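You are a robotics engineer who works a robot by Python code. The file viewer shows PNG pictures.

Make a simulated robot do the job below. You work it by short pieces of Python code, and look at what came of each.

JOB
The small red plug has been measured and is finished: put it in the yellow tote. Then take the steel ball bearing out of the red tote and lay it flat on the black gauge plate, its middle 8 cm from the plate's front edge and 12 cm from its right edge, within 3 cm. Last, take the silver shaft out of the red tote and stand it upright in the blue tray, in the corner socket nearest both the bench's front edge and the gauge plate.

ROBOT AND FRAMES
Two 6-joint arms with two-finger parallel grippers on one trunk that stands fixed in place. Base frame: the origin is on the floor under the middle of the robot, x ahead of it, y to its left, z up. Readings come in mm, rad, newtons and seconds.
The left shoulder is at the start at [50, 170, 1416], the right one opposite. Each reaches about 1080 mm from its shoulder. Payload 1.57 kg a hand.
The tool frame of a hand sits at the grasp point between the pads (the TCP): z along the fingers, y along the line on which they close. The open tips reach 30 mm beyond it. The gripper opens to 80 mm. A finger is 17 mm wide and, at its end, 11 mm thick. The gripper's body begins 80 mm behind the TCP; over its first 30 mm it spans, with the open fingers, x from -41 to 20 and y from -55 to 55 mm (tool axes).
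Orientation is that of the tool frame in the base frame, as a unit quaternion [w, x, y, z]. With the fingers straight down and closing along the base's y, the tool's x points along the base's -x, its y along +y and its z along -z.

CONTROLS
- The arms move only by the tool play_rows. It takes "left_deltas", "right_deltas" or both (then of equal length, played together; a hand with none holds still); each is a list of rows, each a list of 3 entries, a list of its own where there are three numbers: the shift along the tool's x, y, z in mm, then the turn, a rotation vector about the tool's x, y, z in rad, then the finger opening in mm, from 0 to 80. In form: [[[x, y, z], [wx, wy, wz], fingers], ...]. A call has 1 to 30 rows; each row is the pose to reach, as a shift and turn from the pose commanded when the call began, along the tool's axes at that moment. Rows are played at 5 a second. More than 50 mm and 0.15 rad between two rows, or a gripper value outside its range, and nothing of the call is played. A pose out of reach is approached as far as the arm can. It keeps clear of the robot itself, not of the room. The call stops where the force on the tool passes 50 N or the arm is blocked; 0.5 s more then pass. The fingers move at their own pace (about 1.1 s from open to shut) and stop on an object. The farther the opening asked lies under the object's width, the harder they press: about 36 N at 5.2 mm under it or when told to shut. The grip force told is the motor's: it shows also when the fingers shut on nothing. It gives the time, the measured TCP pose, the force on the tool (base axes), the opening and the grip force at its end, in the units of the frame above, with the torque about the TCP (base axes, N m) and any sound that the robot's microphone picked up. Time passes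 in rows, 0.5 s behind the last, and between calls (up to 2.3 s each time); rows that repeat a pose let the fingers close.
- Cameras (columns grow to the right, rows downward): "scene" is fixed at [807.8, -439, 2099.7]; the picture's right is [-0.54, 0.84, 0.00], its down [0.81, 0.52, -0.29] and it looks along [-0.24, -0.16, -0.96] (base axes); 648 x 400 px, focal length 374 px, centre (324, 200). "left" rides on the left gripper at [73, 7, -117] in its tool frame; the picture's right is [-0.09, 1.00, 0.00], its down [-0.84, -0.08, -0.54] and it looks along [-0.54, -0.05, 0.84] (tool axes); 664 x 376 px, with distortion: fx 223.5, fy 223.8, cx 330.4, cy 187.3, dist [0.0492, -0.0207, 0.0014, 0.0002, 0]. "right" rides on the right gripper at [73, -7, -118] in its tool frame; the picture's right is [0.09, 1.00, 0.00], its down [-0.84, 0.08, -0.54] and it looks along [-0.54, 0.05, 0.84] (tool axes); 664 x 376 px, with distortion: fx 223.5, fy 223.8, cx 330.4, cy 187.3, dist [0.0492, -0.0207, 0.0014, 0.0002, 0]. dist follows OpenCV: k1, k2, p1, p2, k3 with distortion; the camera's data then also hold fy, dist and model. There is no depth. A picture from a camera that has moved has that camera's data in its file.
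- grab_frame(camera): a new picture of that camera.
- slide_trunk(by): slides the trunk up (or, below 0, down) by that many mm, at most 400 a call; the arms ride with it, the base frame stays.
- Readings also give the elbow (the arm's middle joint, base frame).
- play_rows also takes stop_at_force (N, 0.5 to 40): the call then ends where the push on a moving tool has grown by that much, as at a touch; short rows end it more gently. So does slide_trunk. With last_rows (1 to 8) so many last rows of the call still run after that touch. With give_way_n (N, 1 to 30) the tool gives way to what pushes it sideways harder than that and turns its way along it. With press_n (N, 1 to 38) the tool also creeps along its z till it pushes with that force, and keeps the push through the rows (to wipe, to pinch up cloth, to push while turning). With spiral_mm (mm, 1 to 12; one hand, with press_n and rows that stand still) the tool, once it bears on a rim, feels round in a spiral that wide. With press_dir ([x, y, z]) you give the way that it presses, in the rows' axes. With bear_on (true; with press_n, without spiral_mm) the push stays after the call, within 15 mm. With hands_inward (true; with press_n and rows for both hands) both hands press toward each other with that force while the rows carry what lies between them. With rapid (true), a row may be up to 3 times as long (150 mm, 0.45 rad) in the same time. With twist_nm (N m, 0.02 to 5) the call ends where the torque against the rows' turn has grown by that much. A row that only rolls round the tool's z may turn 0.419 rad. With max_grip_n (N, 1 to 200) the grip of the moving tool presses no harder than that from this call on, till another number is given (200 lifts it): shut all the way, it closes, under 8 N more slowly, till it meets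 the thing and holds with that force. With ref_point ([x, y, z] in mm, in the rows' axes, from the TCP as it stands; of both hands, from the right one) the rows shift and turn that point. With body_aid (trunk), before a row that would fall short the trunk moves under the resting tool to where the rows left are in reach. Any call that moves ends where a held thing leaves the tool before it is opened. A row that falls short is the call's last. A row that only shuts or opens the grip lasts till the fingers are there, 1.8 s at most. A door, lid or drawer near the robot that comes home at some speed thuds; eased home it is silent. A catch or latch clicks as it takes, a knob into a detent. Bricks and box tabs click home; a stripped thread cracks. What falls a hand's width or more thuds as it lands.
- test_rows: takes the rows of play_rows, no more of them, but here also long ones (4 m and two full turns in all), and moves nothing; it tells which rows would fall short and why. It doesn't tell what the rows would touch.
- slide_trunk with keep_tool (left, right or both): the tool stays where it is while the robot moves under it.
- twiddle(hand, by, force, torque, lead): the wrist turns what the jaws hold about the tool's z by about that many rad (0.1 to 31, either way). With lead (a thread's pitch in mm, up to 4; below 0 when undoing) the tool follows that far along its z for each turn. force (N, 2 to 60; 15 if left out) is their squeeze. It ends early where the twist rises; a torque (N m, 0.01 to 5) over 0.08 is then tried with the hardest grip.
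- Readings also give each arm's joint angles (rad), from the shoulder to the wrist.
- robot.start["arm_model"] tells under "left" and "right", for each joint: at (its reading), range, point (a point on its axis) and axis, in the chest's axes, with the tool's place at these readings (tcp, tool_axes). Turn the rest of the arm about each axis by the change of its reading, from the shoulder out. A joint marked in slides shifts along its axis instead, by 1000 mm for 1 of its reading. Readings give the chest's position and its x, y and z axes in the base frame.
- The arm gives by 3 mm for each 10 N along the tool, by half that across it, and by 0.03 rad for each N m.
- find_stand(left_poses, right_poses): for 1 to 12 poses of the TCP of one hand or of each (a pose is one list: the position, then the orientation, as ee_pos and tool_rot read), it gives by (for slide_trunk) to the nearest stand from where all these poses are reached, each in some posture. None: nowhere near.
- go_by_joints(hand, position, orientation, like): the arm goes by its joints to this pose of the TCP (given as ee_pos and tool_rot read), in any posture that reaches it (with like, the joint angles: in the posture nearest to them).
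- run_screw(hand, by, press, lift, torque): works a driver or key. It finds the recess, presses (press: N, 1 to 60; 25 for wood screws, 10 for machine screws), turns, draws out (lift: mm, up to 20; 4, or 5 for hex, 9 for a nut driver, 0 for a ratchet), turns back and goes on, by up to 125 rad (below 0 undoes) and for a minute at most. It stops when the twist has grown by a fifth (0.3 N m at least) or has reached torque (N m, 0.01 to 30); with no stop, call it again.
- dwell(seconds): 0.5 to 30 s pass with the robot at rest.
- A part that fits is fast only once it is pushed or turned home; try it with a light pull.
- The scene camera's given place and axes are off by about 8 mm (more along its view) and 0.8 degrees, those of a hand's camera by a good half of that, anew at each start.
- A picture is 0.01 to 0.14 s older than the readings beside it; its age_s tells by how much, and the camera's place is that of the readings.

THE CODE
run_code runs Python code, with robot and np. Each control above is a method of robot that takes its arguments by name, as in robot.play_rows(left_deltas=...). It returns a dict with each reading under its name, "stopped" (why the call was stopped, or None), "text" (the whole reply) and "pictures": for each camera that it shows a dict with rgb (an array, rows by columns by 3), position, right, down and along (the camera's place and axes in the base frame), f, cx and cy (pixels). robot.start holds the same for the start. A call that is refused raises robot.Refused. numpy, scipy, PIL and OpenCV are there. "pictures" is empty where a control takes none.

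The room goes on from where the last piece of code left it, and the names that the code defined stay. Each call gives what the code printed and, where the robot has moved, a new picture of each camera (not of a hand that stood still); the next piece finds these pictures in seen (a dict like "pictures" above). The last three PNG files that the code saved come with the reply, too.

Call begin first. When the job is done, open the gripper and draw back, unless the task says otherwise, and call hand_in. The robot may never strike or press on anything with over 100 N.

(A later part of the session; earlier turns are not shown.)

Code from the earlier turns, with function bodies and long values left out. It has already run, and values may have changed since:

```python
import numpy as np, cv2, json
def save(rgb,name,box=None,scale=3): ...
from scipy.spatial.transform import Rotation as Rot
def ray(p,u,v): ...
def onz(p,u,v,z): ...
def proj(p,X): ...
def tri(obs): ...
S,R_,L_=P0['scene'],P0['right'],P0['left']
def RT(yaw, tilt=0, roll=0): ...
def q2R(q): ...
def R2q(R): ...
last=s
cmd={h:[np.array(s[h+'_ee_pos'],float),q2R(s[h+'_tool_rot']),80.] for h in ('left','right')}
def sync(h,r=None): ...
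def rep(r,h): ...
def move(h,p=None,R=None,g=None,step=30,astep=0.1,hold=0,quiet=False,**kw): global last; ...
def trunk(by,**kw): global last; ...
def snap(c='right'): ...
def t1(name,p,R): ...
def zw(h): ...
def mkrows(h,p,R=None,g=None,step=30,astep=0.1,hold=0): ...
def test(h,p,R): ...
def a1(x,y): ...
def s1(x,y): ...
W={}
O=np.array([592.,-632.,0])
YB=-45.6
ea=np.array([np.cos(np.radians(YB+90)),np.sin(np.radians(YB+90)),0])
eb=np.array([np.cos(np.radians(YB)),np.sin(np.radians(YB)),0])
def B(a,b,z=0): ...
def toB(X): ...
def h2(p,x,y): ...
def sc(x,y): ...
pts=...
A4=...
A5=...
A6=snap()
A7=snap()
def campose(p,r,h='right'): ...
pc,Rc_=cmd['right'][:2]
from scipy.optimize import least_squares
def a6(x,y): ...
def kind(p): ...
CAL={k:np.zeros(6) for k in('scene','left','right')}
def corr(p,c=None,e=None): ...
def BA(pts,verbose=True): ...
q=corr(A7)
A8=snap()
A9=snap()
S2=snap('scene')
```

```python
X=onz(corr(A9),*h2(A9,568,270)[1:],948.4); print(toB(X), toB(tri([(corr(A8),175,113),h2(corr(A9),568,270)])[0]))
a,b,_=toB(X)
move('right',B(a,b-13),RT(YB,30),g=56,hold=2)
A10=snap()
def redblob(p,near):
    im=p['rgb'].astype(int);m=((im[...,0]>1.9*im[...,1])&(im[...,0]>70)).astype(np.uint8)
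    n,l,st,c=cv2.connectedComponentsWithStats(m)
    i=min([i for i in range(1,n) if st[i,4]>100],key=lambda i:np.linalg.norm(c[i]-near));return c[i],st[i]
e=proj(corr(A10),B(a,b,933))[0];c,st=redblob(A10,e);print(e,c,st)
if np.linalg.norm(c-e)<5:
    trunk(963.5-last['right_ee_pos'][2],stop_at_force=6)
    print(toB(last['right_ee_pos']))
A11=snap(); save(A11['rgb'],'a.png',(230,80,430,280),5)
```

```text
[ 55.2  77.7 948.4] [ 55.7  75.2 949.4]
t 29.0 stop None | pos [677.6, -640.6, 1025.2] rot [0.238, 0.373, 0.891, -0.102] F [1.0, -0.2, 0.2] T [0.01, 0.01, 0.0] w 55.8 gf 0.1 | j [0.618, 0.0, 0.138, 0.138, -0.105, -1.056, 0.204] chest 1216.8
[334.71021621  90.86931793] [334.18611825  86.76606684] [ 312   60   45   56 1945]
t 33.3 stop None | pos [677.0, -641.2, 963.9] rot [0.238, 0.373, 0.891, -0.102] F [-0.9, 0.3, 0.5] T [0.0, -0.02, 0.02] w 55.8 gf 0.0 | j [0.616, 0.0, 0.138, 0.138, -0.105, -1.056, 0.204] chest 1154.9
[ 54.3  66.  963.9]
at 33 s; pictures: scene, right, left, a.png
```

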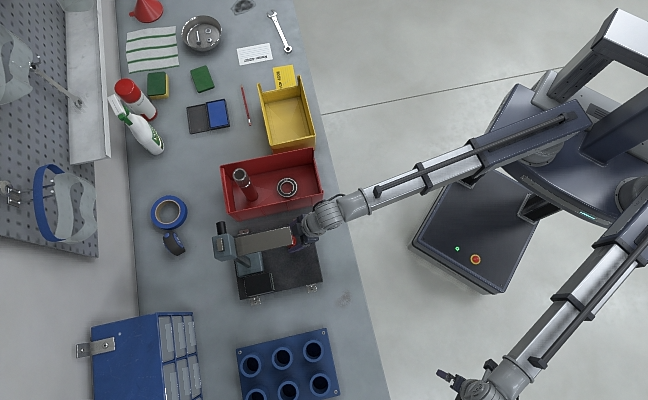

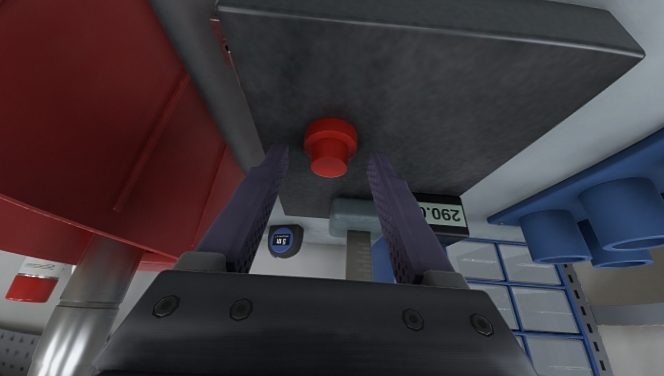

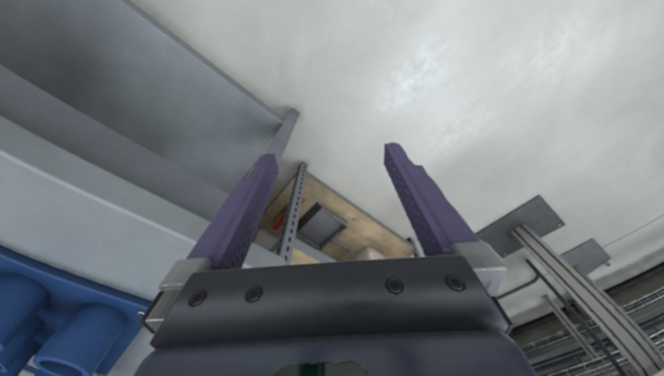

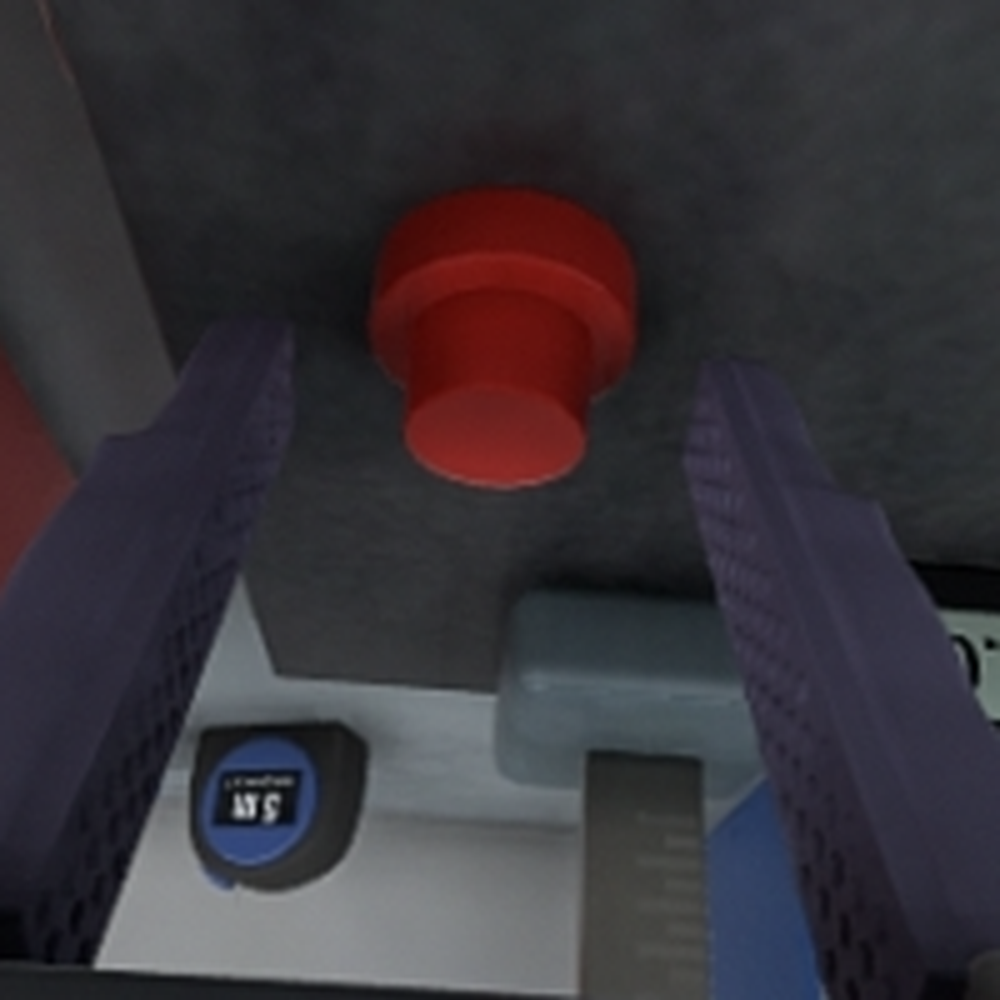

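```python
X=onz(corr(A11),230+496/5-.5,80+436/5-.5,948.4);print(toB(X),toB(last['right_ee_pos']))
a,b,_=toB(X)
move('right',B(a,b-13),hold=1)
move('right',g=0,hold=4,max_grip_n=15)
A12=snap()
trunk(50)
A13=snap()
save(np.hstack([A12['rgb'][80:280,230:430],A13['rgb'][80:280,230:430]]),'a.png',None,3.5)
```

```text
[ 54.5  78.5 948.4] [ 54.3  66.  963.9]
t 33.8 stop None | pos [676.9, -639.8, 964.3] rot [0.237, 0.374, 0.891, -0.101] F [0.0, -0.1, -0.1] T [0.03, -0.01, 0.02] w 55.8 gf 0.0 | j [0.616, 0.0, 0.138, 0.138, -0.105, -1.058, 0.204] chest 1154.9
t 36.8 stop None | pos [676.8, -639.9, 964.1] rot [0.238, 0.374, 0.891, -0.098] F [-0.3, -0.4, 0.0] T [-0.01, -0.04, 0.04] w 25.4 gf 12.4 | j [0.618, 0.0, 0.138, 0.138, -0.098, -1.059, 0.202] chest 1154.9
t 38.0 stop None | pos [677.8, -640.5, 1012.2] rot [0.239, 0.374, 0.89, -0.099] F [-0.3, -0.7, 0.4] T [0.01, 0.0, 0.02] w 25.4 gf 12.8 | j [0.618, 0.0, 0.136, 0.136, -0.099, -1.056, 0.204] chest 1204.3
at 38 s; pictures: scene, right, left, a.png
```

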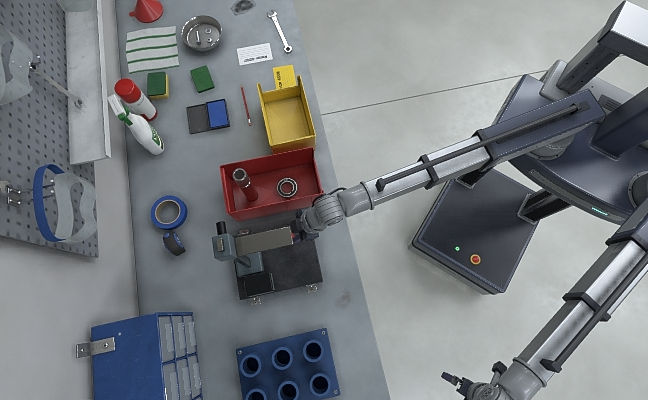

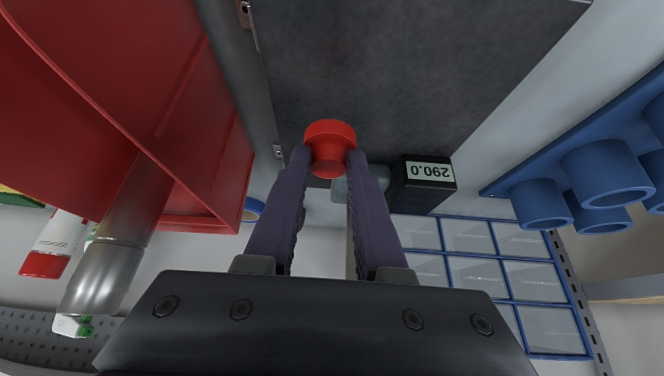

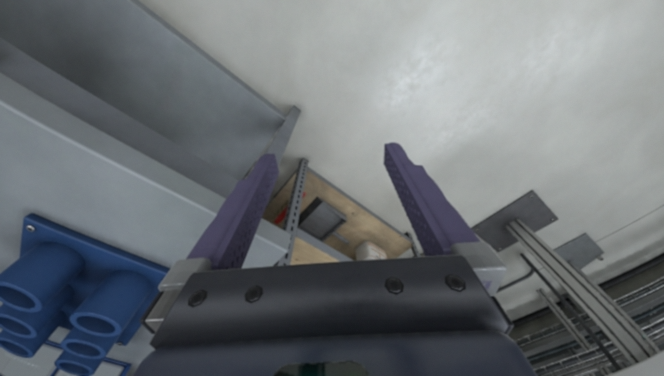

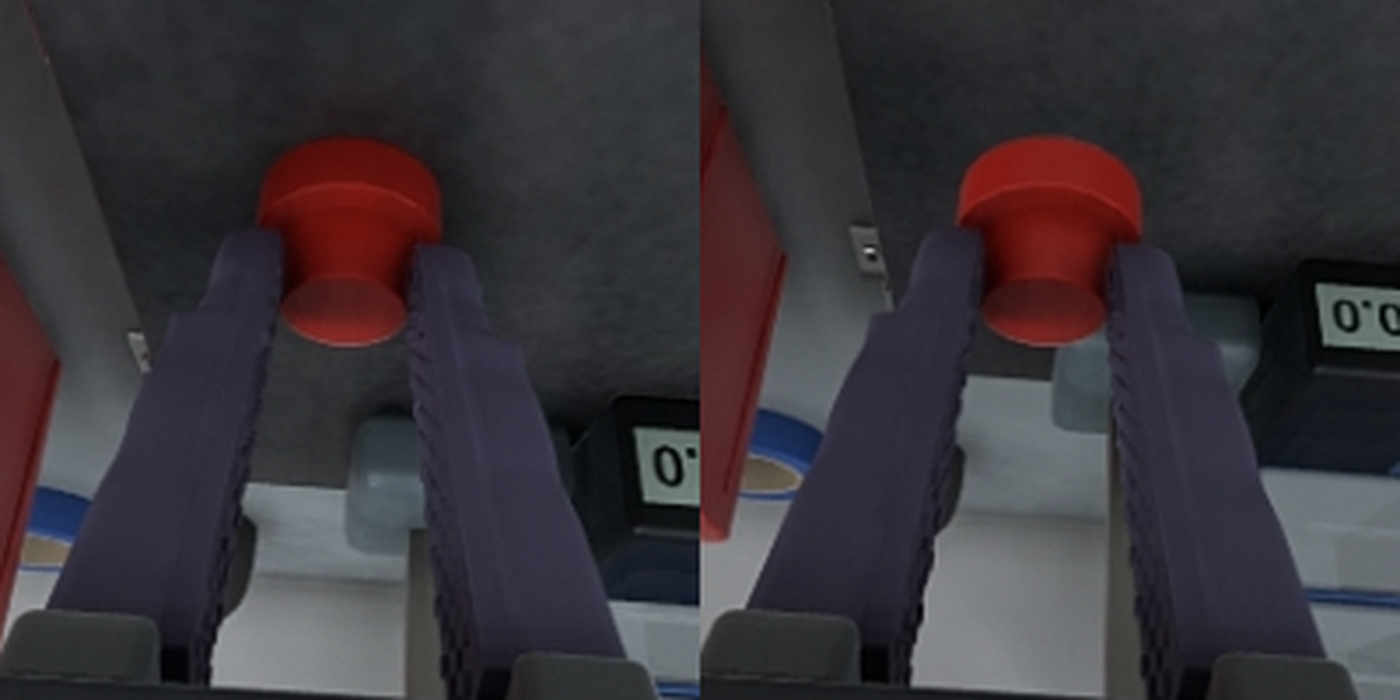

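```python
move('right',B(55,-30))
trunk(90)
move('right',B(-250,-10))
if test('right',B(-340,8),RT(YB+90,30)):
    move('right',B(-340,8),RT(YB+90,30),hold=2)
A14=snap(); save(A14['rgb'],'a.png',None,2)
```

```text
t 39.7 stop None | pos [610.5, -571.1, 1012.1] rot [0.239, 0.374, 0.891, -0.098] F [0.3, -0.3, -0.6] T [-0.01, 0.03, 0.01] w 25.4 gf 12.9 | j [0.59, 0.0, 0.091, 0.091, -0.115, -1.059, 0.236] chest 1204.4
t 41.3 stop None | pos [610.8, -571.4, 1102.3] rot [0.238, 0.374, 0.891, -0.098] F [0.3, 0.2, -1.3] T [0.0, 0.02, -0.02] w 25.4 gf 13.1 | j [0.588, 0.0, 0.091, 0.091, -0.115, -1.061, 0.237] chest 1294.1
t 44.1 stop None | pos [405.5, -798.6, 1104.4] rot [0.238, 0.376, 0.89, -0.101] F [-0.6, 0.5, -0.5] T [0.03, 0.0, 0.01] w 25.4 gf 12.0 | j [1.101, 0.0, 0.106, 0.106, 0.169, -1.072, -0.346] chest 1294.2
test: every row is in reach
t 48.0 stop None | pos [351.4, -874.8, 1103.9] rot [0.241, -0.362, 0.895, 0.096] F [0.4, -0.3, -0.1] T [-0.03, 0.03, 0.02] w 25.4 gf 12.8 | j [1.293, 0.0, 0.206, 0.206, 0.473, -1.806, -2.004] chest 1295.1
at 48 s; pictures: scene, right, left, a.png
```

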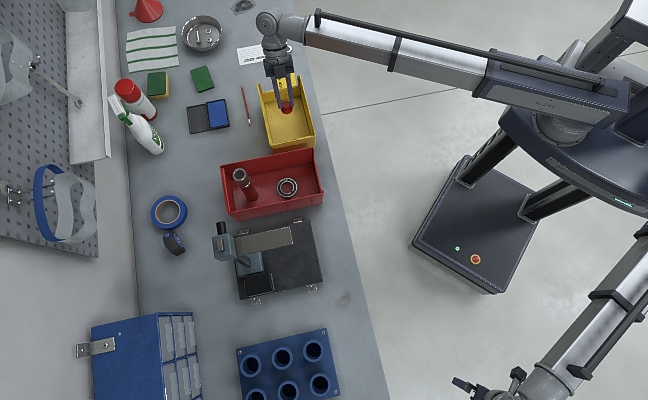

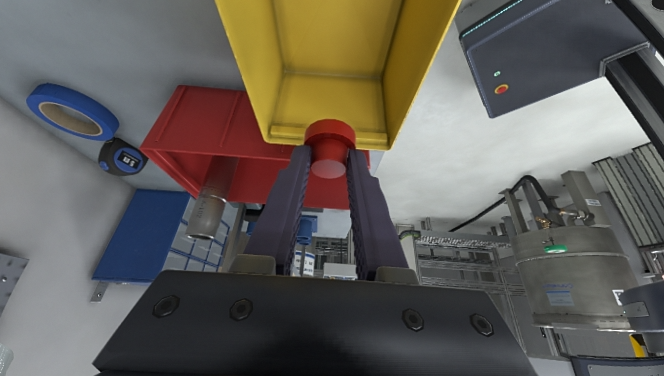

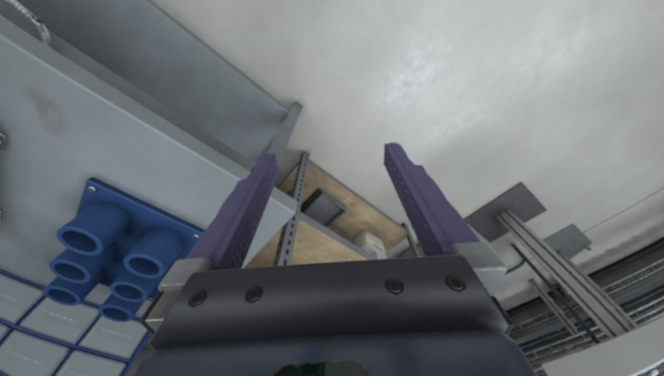

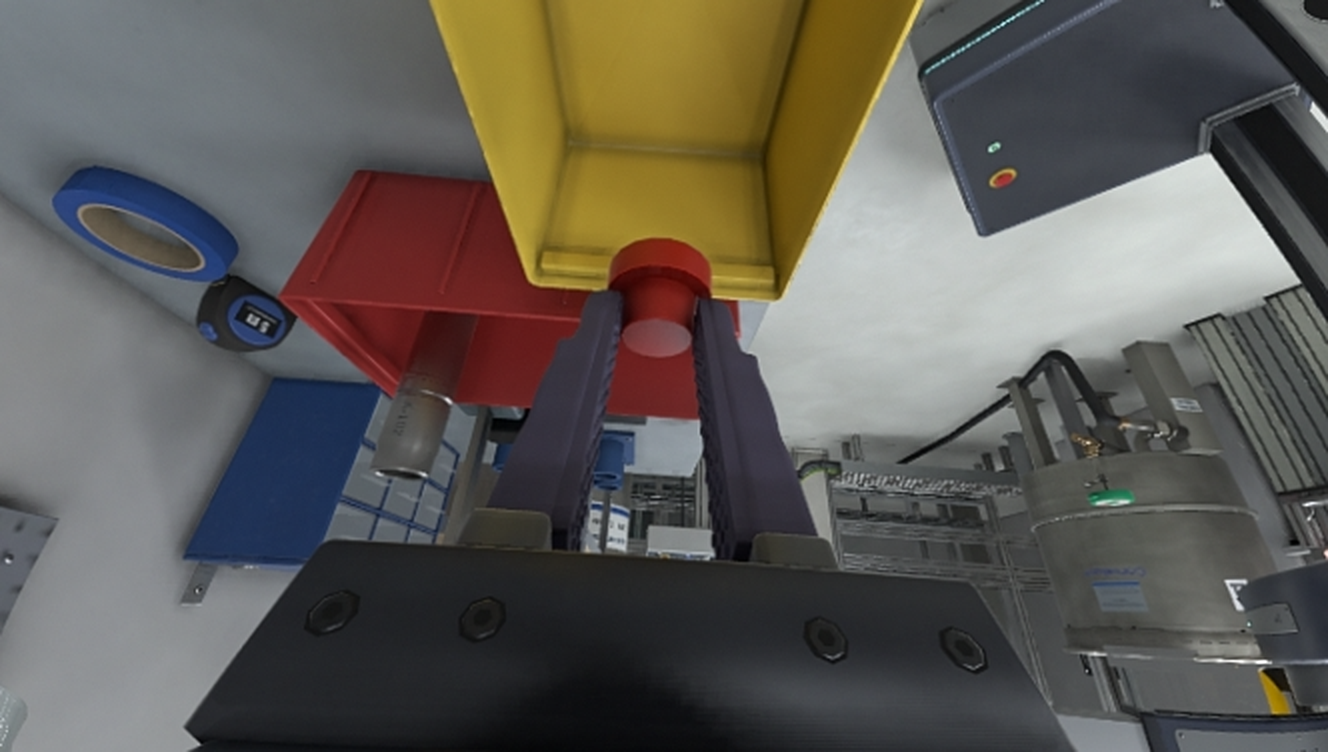

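```python
q=corr(A14)
for uv in [(530,284),(779,299),(432,0),(922,0)]: print(toB(onz(q,*h2(q,*uv)[1:],1005)))
move('right',B(-330,7),hold=1)
trunk(-70)
r=trunk(925-last['right_ee_pos'][2],stop_at_force=4)
print(toB(last['right_ee_pos']))
```

```text
[-241.7   82.5 1005. ]
[-247.9  -65.1 1005. ]
[-380.2   85.8 1005. ]
[-393.9  -62.6 1005. ]
t 48.8 stop None | pos [360.2, -868.4, 1103.5] rot [0.242, -0.361, 0.895, 0.097] F [-0.3, -0.3, -0.7] T [0.01, -0.03, 0.0] w 25.4 gf 13.1 | j [1.283, 0.0, 0.202, 0.202, 0.476, -1.803, -1.993] chest 1295.1
t 50.2 stop None | pos [358.5, -867.1, 1032.4] rot [0.241, -0.362, 0.895, 0.096] F [0.5, 0.0, 0.1] T [-0.01, -0.01, -0.05] w 25.4 gf 12.4 | j [1.281, 0.0, 0.202, 0.202, 0.475, -1.801, -1.993] chest 1224.7
t 57.4 stop the force on the tool changed by as much as was asked; the commanded pose is now the measured one | pos [359.4, -867.2, 926.8] rot [0.241, -0.362, 0.895, 0.096] F [-0.4, 0.1, 0.1] T [0.0, 0.01, -0.01] w 25.4 gf 13.0 | j [1.283, 0.0, 0.202, 0.202, 0.476, -1.801, -1.993] chest 1118.7
[-330.7    5.3  926.8]
at 57 s; pictures: scene, right, left
```

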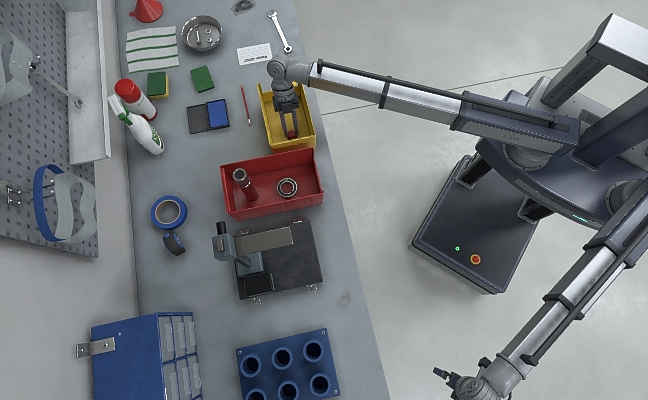

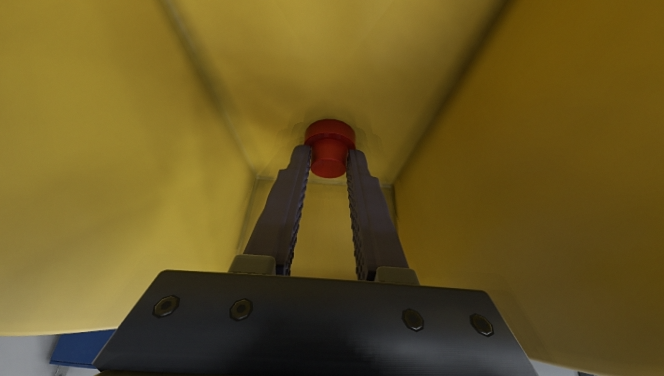

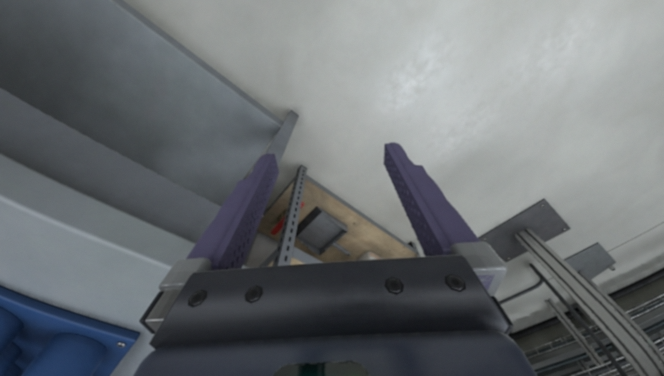

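```python
move('right',g=48,hold=3)
A15=snap()
trunk(60); A16=snap()
trunk(120)
save(np.hstack([A15['rgb'][0:280,180:480],A16['rgb'][0:280,180:480]]),'a.png',None,2.3)
```

```text
t 59.1 stop None | pos [360.1, -866.0, 928.5] rot [0.242, -0.361, 0.895, 0.098] F [-0.1, -0.2, -0.1] T [0.0, 0.02, 0.01] w 48.2 gf 0.2 | j [1.281, 0.0, 0.202, 0.202, 0.476, -1.803, -1.993] chest 1118.8
t 60.5 stop None | pos [359.5, -867.3, 986.7] rot [0.242, -0.361, 0.895, 0.098] F [0.5, -1.4, -0.1] T [0.01, -0.03, 0.04] w 48.2 gf 0.1 | j [1.281, 0.0, 0.202, 0.202, 0.476, -1.803, -1.991] chest 1179.3
t 62.4 stop None | pos [359.8, -868.3, 1106.8] rot [0.241, -0.361, 0.896, 0.097] F [0.5, 0.0, 0.0] T [-0.01, 0.01, 0.01] w 48.2 gf 0.1 | j [1.281, 0.0, 0.202, 0.202, 0.476, -1.803, -1.993] chest 1298.7
at 62 s; pictures: scene, right, left, a.png
```

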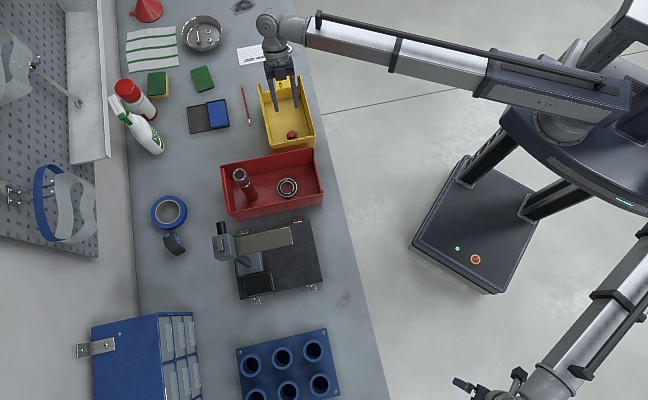

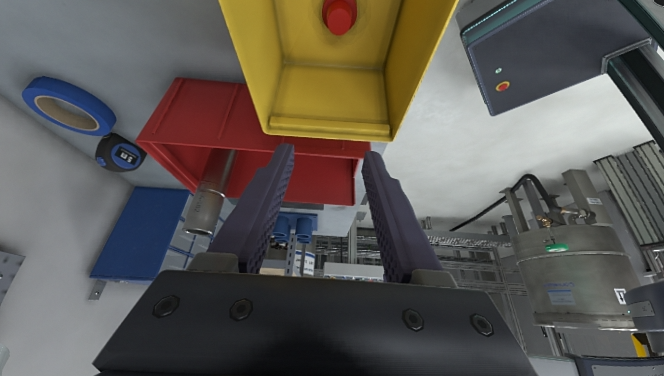

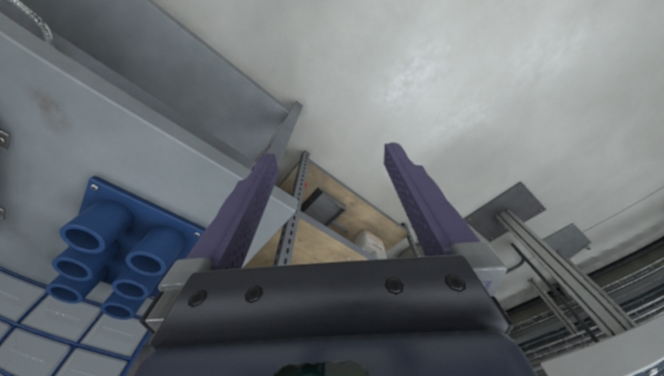

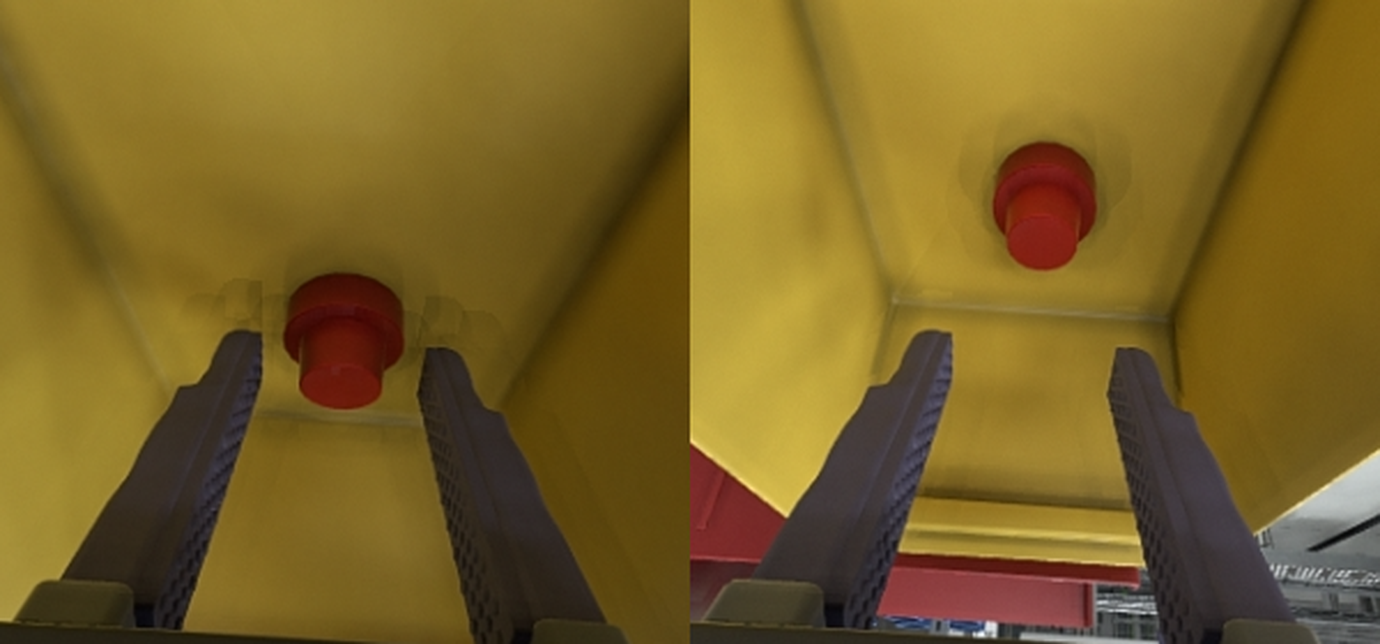

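```python
if test('right',B(-250,-10),RT(YB,25)):
    move('right',B(-250,-10),RT(YB,25),g=80)
    move('right',B(-131,0),RT(YB,25),hold=1)
    A17=snap()
    trunk(-70)
    move('right',B(-131,20),RT(YB,25),hold=1)
    A18=snap()
    save(A17['rgb'],'a.png',(230,0,430,200),5)
    save(A18['rgb'],'b.png',(230,0,430,200),5)
```

```text
test: every row is in reach
t 66.0 stop None | pos [406.7, -798.6, 1099.1] rot [0.201, 0.377, 0.9, -0.083] F [-0.4, 0.4, 0.8] T [0.0, -0.01, -0.01] w 80.1 gf 0.1 | j [1.093, 0.0, 0.115, 0.115, 0.14, -1.15, -0.328] chest 1298.8
t 67.3 stop None | pos [498.3, -722.3, 1099.3] rot [0.201, 0.378, 0.9, -0.084] F [0.8, 0.2, -0.4] T [0.0, -0.02, 0.02] w 80.1 gf 0.1 | j [0.902, 0.0, 0.108, 0.108, 0.051, -1.133, -0.119] chest 1298.0
t 68.5 stop None | pos [497.5, -724.0, 1028.1] rot [0.201, 0.377, 0.9, -0.083] F [-0.1, -0.1, -0.3] T [-0.01, 0.0, 0.03] w 80.1 gf 0.1 | j [0.904, 0.0, 0.108, 0.108, 0.054, -1.133, -0.122] chest 1227.8
t 69.4 stop None | pos [513.0, -737.3, 1028.8] rot [0.201, 0.377, 0.901, -0.083] F [0.8, 1.1, 0.2] T [0.01, 0.04, 0.0] w 80.1 gf 0.1 | j [0.899, 0.0, 0.119, 0.119, 0.051, -1.134, -0.117] chest 1229.1
at 69 s; pictures: scene, right, left, a.png, b.png
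```

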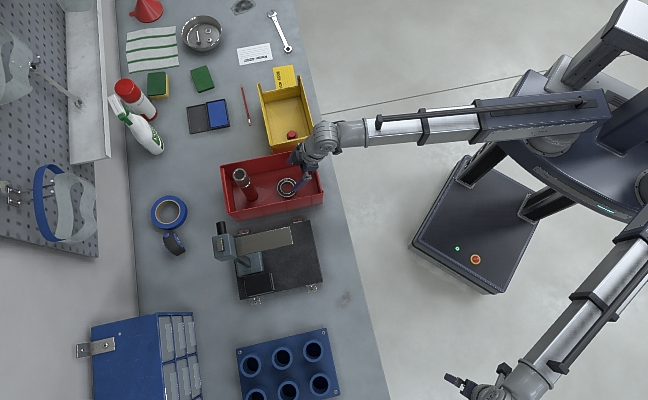

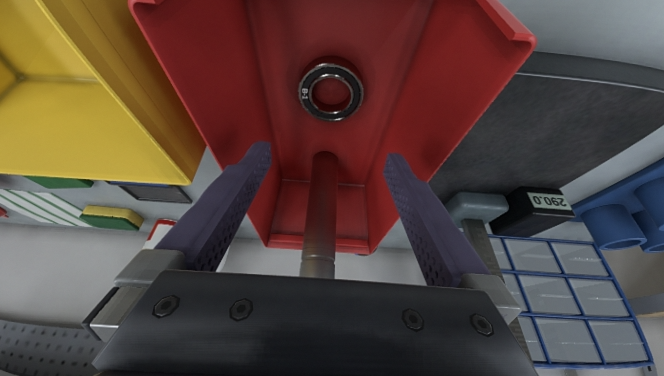

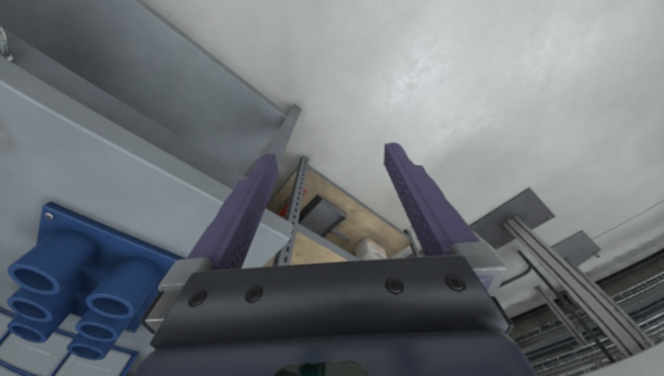

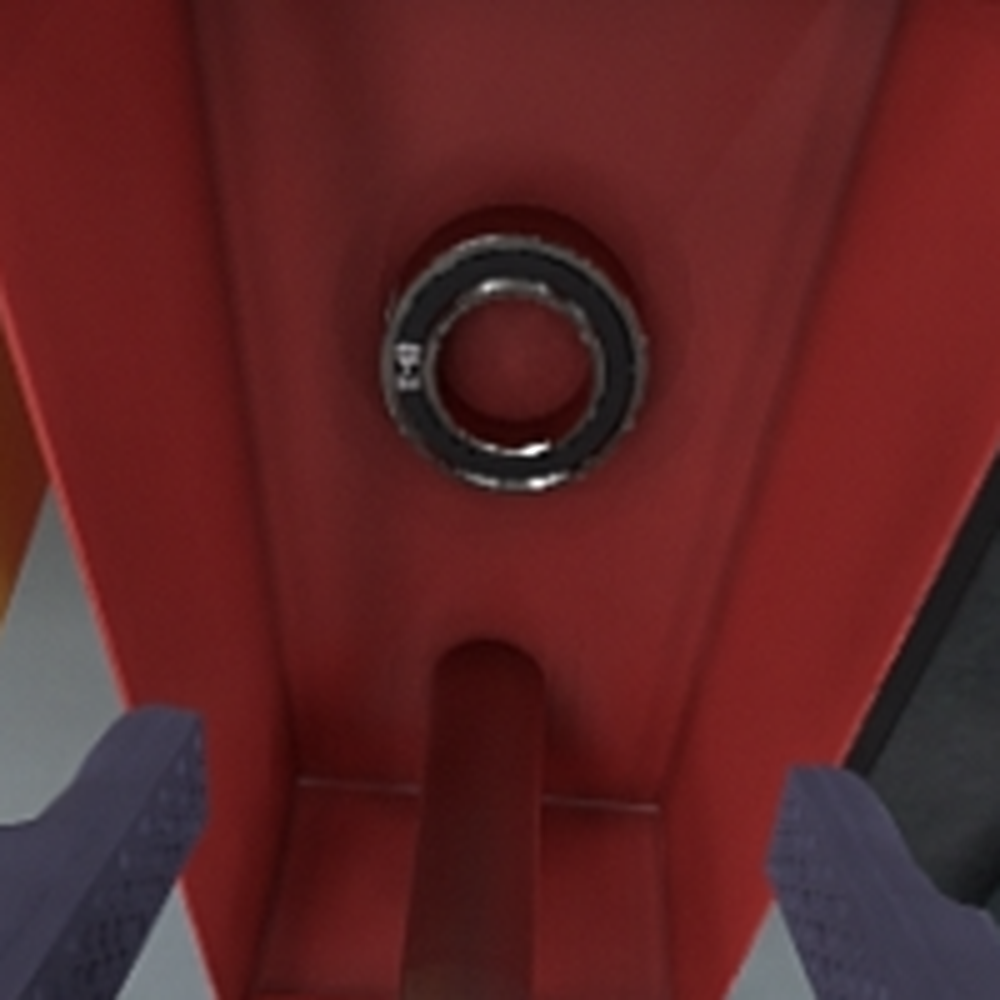

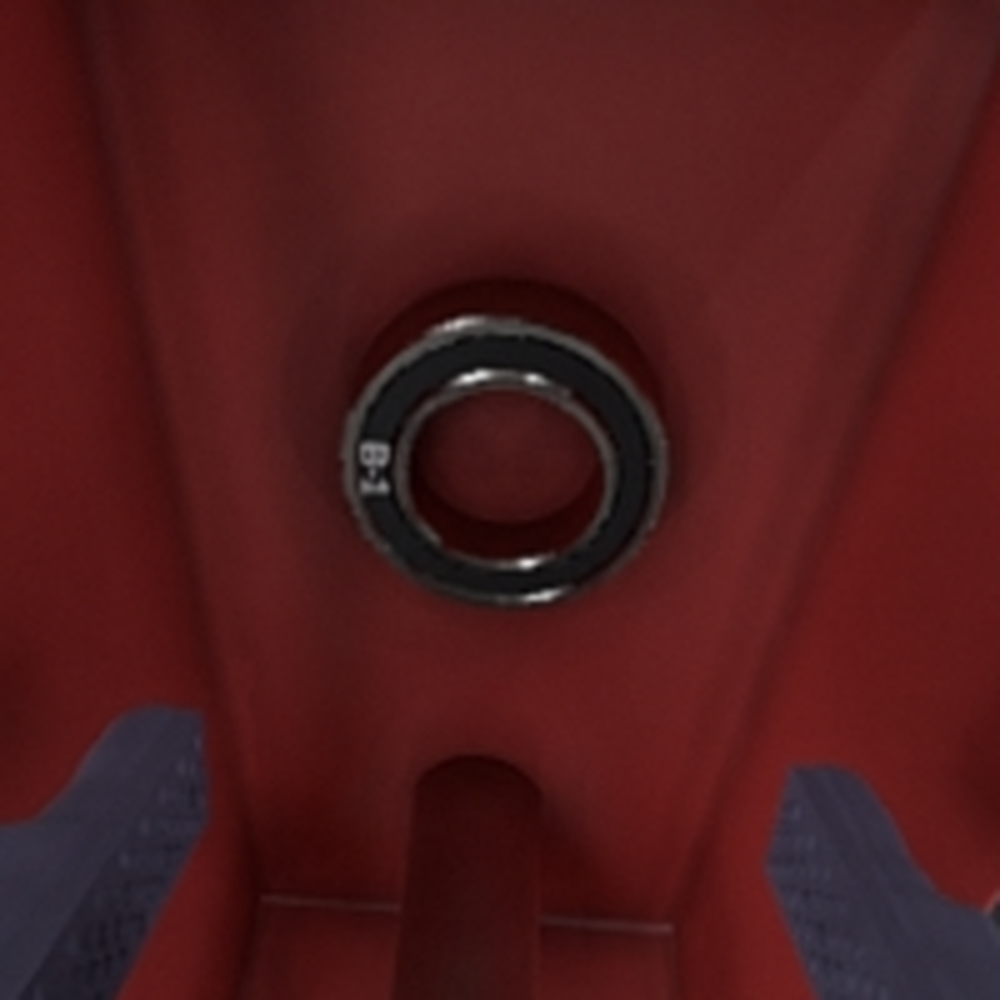

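```python
def circ(q,uvs,z):
    P=np.array([toBf(onz(q,u,v,z))[:2] for u,v in uvs])
    A=np.c_[2*P,np.ones(len(P))];sol=np.linalg.lstsq(A,(P**2).sum(1),rcond=None)[0]
    r=np.sqrt(sol[2]+sol[0]**2+sol[1]**2);return sol[:2].round(1),round(2*r,1),(np.linalg.norm(P-sol[:2],axis=1)-r).round(1)
def toBf(X): 
    X=np.array(X,float); return np.array([(X-O)@ea,(X-O)@eb,X[2]])
def cr(l,x0,y0,k): return [(x0+x/k-.5,y0+y/k-.5) for x,y in l]
for z in (897,899):
    print(circ(corr(A17),cr([(381,365),(648,368),(515,234),(515,492)],230,0,5),z))
    print(circ(corr(A18),cr([(341,462),(669,468),(505,315),(505,606)],230,0,5),z))
print('near bottom edge',toB(onz(corr(A18),*cr([(508,278)],230,0,5)[0],882)))
print('shaft foot',toB(onz(corr(A18),*cr([(477,756)],230,0,5)[0],882)),toB(onz(corr(A17),*cr([(488,640)],230,0,5)[0],882)))
print('rim',toB(onz(corr(A18),128,4,1005)),toB(onz(corr(A18),535,40,1005)))
```

```text
(array([-131.4,   57.8]), np.float64(68.6), array([ 0.2,  0.2, -0.2, -0.2]))
(array([-132.9,   58.1]), np.float64(68.5), array([ 0.2,  0.2, -0.2, -0.2]))
(array([-131.4,   56.5]), np.float64(68.2), array([ 0.2,  0.2, -0.2, -0.2]))
(array([-132.9,   56.7]), np.float64(67.8), array([ 0.2,  0.2, -0.2, -0.2]))
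near bottom edge [-135.6   25.5  882. ]
shaft foot [-133.  163.  882.] [-131.6  162.2  882. ]
rim [-213.8  -48.9 1005. ] [ -56.3  -52.4 1005. ]
at 69 s; pictures: none, as the robot has not moved
```

```python
move('right',B(-132.3,46.8),RT(YB,25),hold=1)
trunk(945-last['right_ee_pos'][2],stop_at_force=5)
print(toB(last['right_ee_pos']))
A19=snap(); save(A19['rgb'],'a.png',(230,40,430,240),5)
```

```text
t 70.0 stop None | pos [532.5, -757.3, 1028.1] rot [0.2, 0.378, 0.9, -0.083] F [0.0, 0.5, 0.4] T [0.01, 0.04, -0.02] w 80.1 gf 0.1 | j [0.895, 0.0, 0.133, 0.133, 0.049, -1.136, -0.113] chest 1229.1
t 76.0 stop None | pos [531.3, -756.6, 946.2] rot [0.2, 0.377, 0.9, -0.083] F [0.3, -0.1, 0.5] T [0.01, -0.02, -0.02] w 80.1 gf 0.0 | j [0.897, 0.0, 0.133, 0.133, 0.051, -1.134, -0.113] chest 1145.5
[-130.5   46.6  946.2]
at 76 s; pictures: scene, right, left, a.png
```

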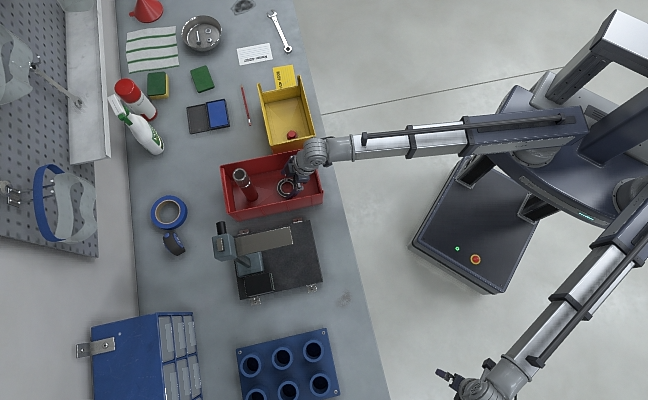

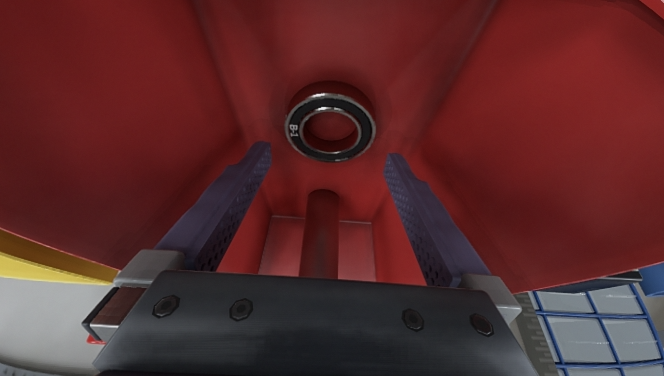

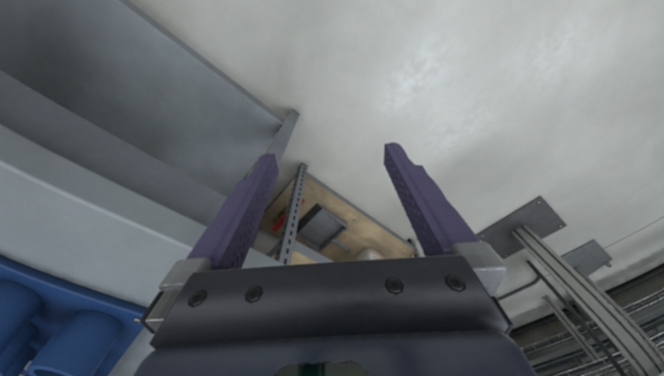

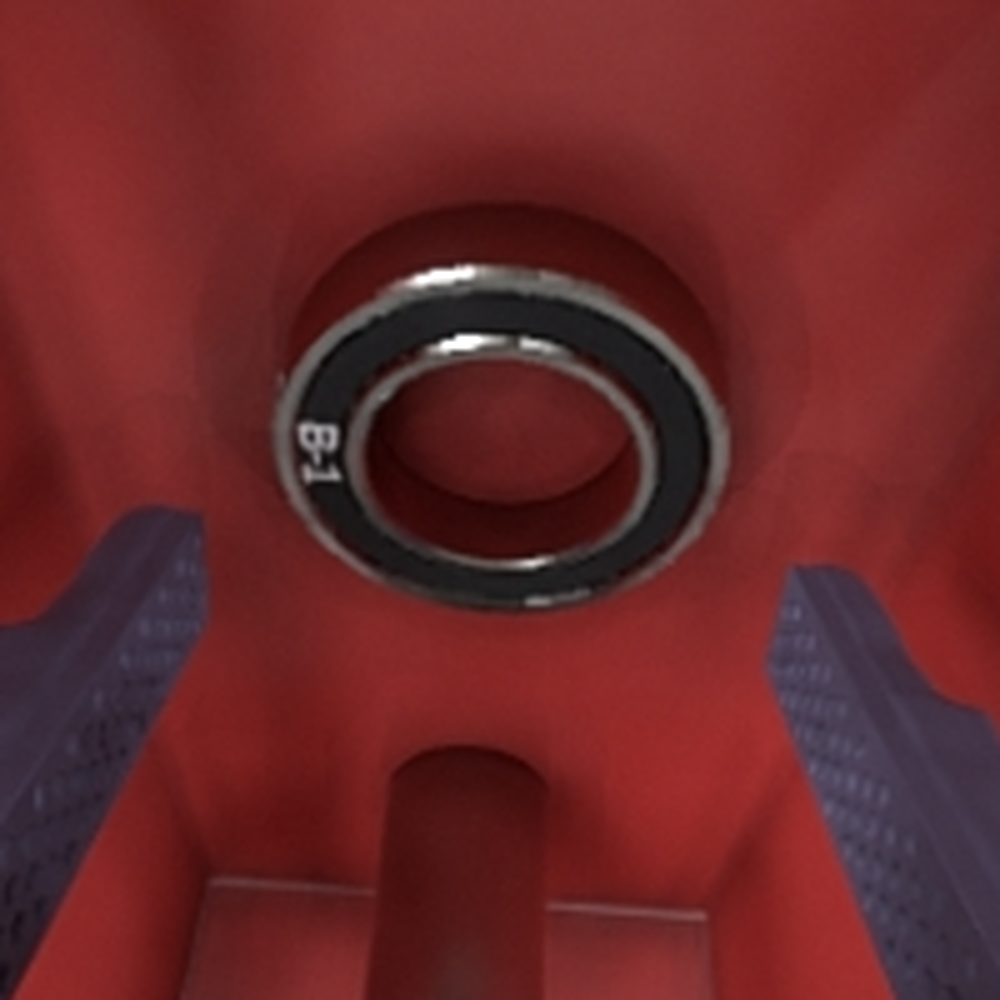

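```python
c,D,e=circ(corr(A19),cr([(274,425),(732,450),(503,264),(503,614)],230,40,5),897);print(c,D,e)
move('right',B(c[0],c[1]-11),hold=1)
trunk(915.5-last['right_ee_pos'][2],stop_at_force=5)
print(toB(last['right_ee_pos']))
A20=snap(); save(A20['rgb'],'a.png',(230,60,430,260),5)
```

```text
[-131.8   58.9] 69.6 [-0.3 -0.3  0.3  0.2]
t 76.5 stop None | pos [532.0, -758.7, 944.5] rot [0.2, 0.376, 0.901, -0.082] F [0.7, 0.2, -0.2] T [0.02, 0.01, -0.01] w 80.1 gf 0.0 | j [0.899, 0.0, 0.133, 0.133, 0.051, -1.136, -0.115] chest 1145.5
t 78.7 stop None | pos [531.4, -757.4, 916.1] rot [0.202, 0.377, 0.9, -0.083] F [-0.4, -1.1, 0.0] T [0.0, 0.02, 0.0] w 80.1 gf 0.1 | j [0.899, 0.0, 0.133, 0.133, 0.051, -1.133, -0.115] chest 1117.0
[-131.    47.2  916.1]
at 79 s; pictures: scene, right, left, a.png
```

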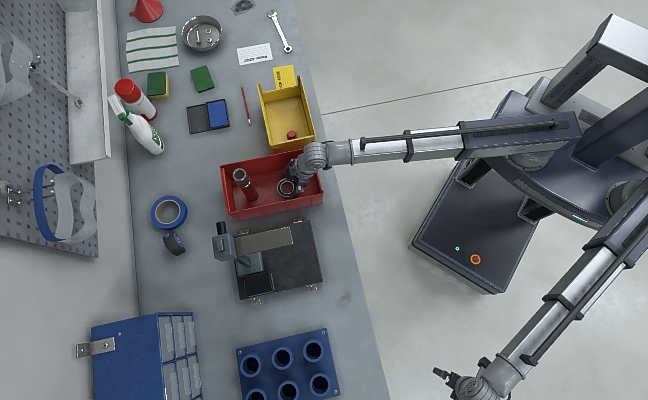

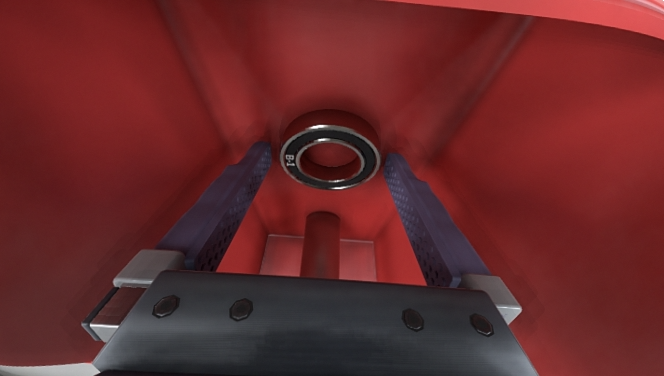

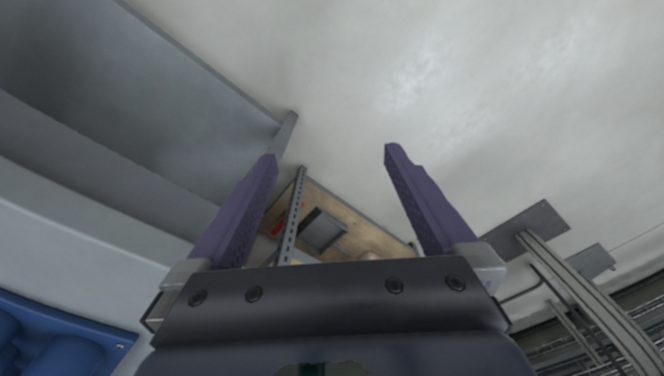

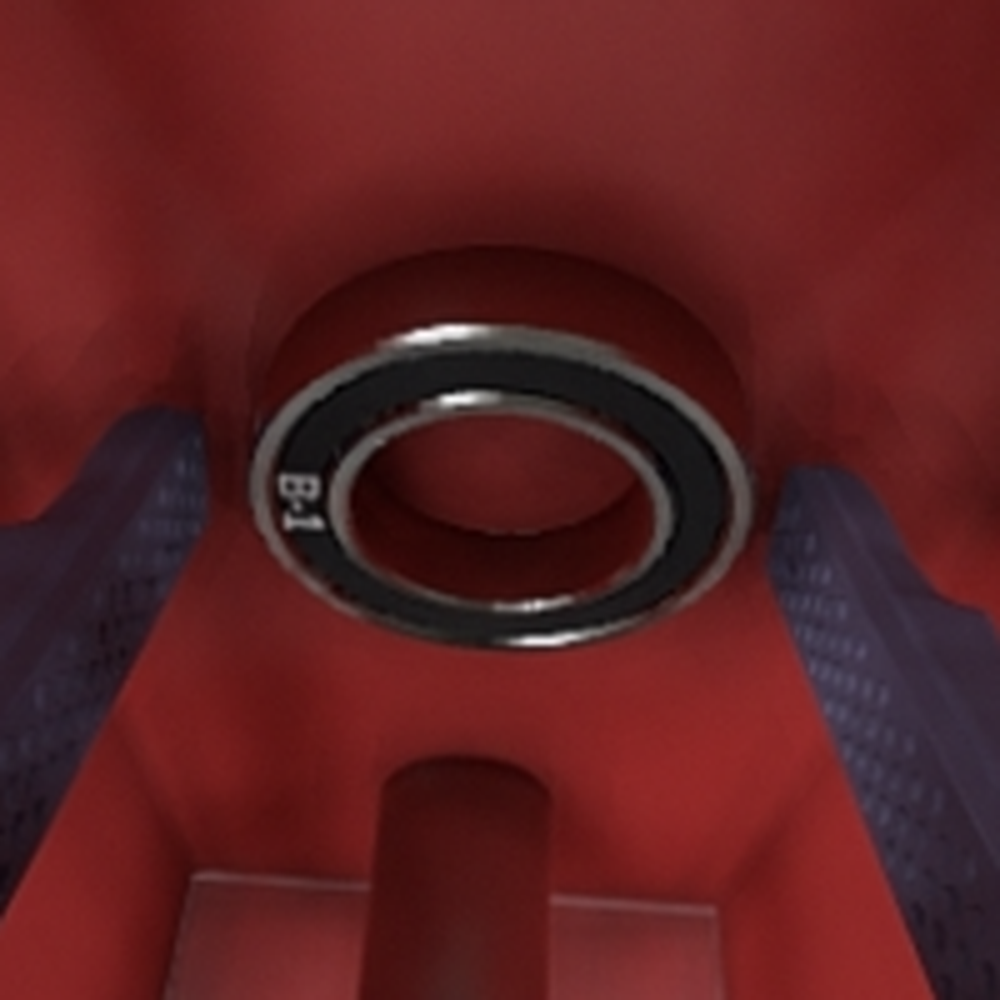

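```python
move('right',cmd['right'][0]+ea*1.0,hold=1)
trunk(-1.5,stop_at_force=4)
move('right',g=0,hold=3,max_grip_n=30)
grip_b=toB(last['right_ee_pos']);print(grip_b)
A21=snap()
trunk(40)
r=robot.dwell(seconds=1);rep(r,'right')
A22=snap()
save(np.hstack([A21['rgb'][60:260,230:430],A22['rgb'][60:260,230:430]]),'a.png',None,3.5)
```

```text
t 79.2 stop None | pos [531.4, -758.0, 916.9] rot [0.2, 0.377, 0.901, -0.082] F [0.7, 0.2, 0.7] T [-0.02, -0.01, -0.02] w 80.1 gf 0.1 | j [0.897, 0.0, 0.133, 0.133, 0.049, -1.136, -0.113] chest 1117.1
t 80.0 stop None | pos [532.1, -758.1, 915.2] rot [0.201, 0.377, 0.901, -0.082] F [0.1, 0.2, -0.3] T [-0.02, -0.05, 0.02] w 80.1 gf 0.1 | j [0.897, 0.0, 0.133, 0.133, 0.051, -1.134, -0.113] chest 1115.4
t 81.8 stop None | pos [532.3, -758.0, 915.0] rot [0.199, 0.38, 0.899, -0.083] F [0.5, -0.1, 2.2] T [0.02, -0.14, 0.0] w 65.7 gf 28.3 | j [0.895, 0.0, 0.133, 0.133, 0.045, -1.138, -0.105] chest 1115.5
[-130.8   48.3  915. ]
t 82.9 stop None | pos [533.7, -757.8, 955.2] rot [0.197, 0.38, 0.9, -0.085] F [-0.3, -0.2, -2.3] T [-0.01, 0.03, 0.04] w 65.7 gf 28.5 | j [0.894, 0.0, 0.134, 0.134, 0.042, -1.138, -0.105] chest 1155.2
t 83.9 stop None | pos [533.6, -757.8, 955.3] rot [0.197, 0.38, 0.9, -0.085] F [-0.2, 0.5, -2.3] T [-0.02, 0.02, 0.01] w 65.7 gf 28.8 | j [0.894, 0.0, 0.134, 0.134, 0.042, -1.138, -0.105] chest 1155.2
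at 84 s; pictures: scene, right, left, a.png
```

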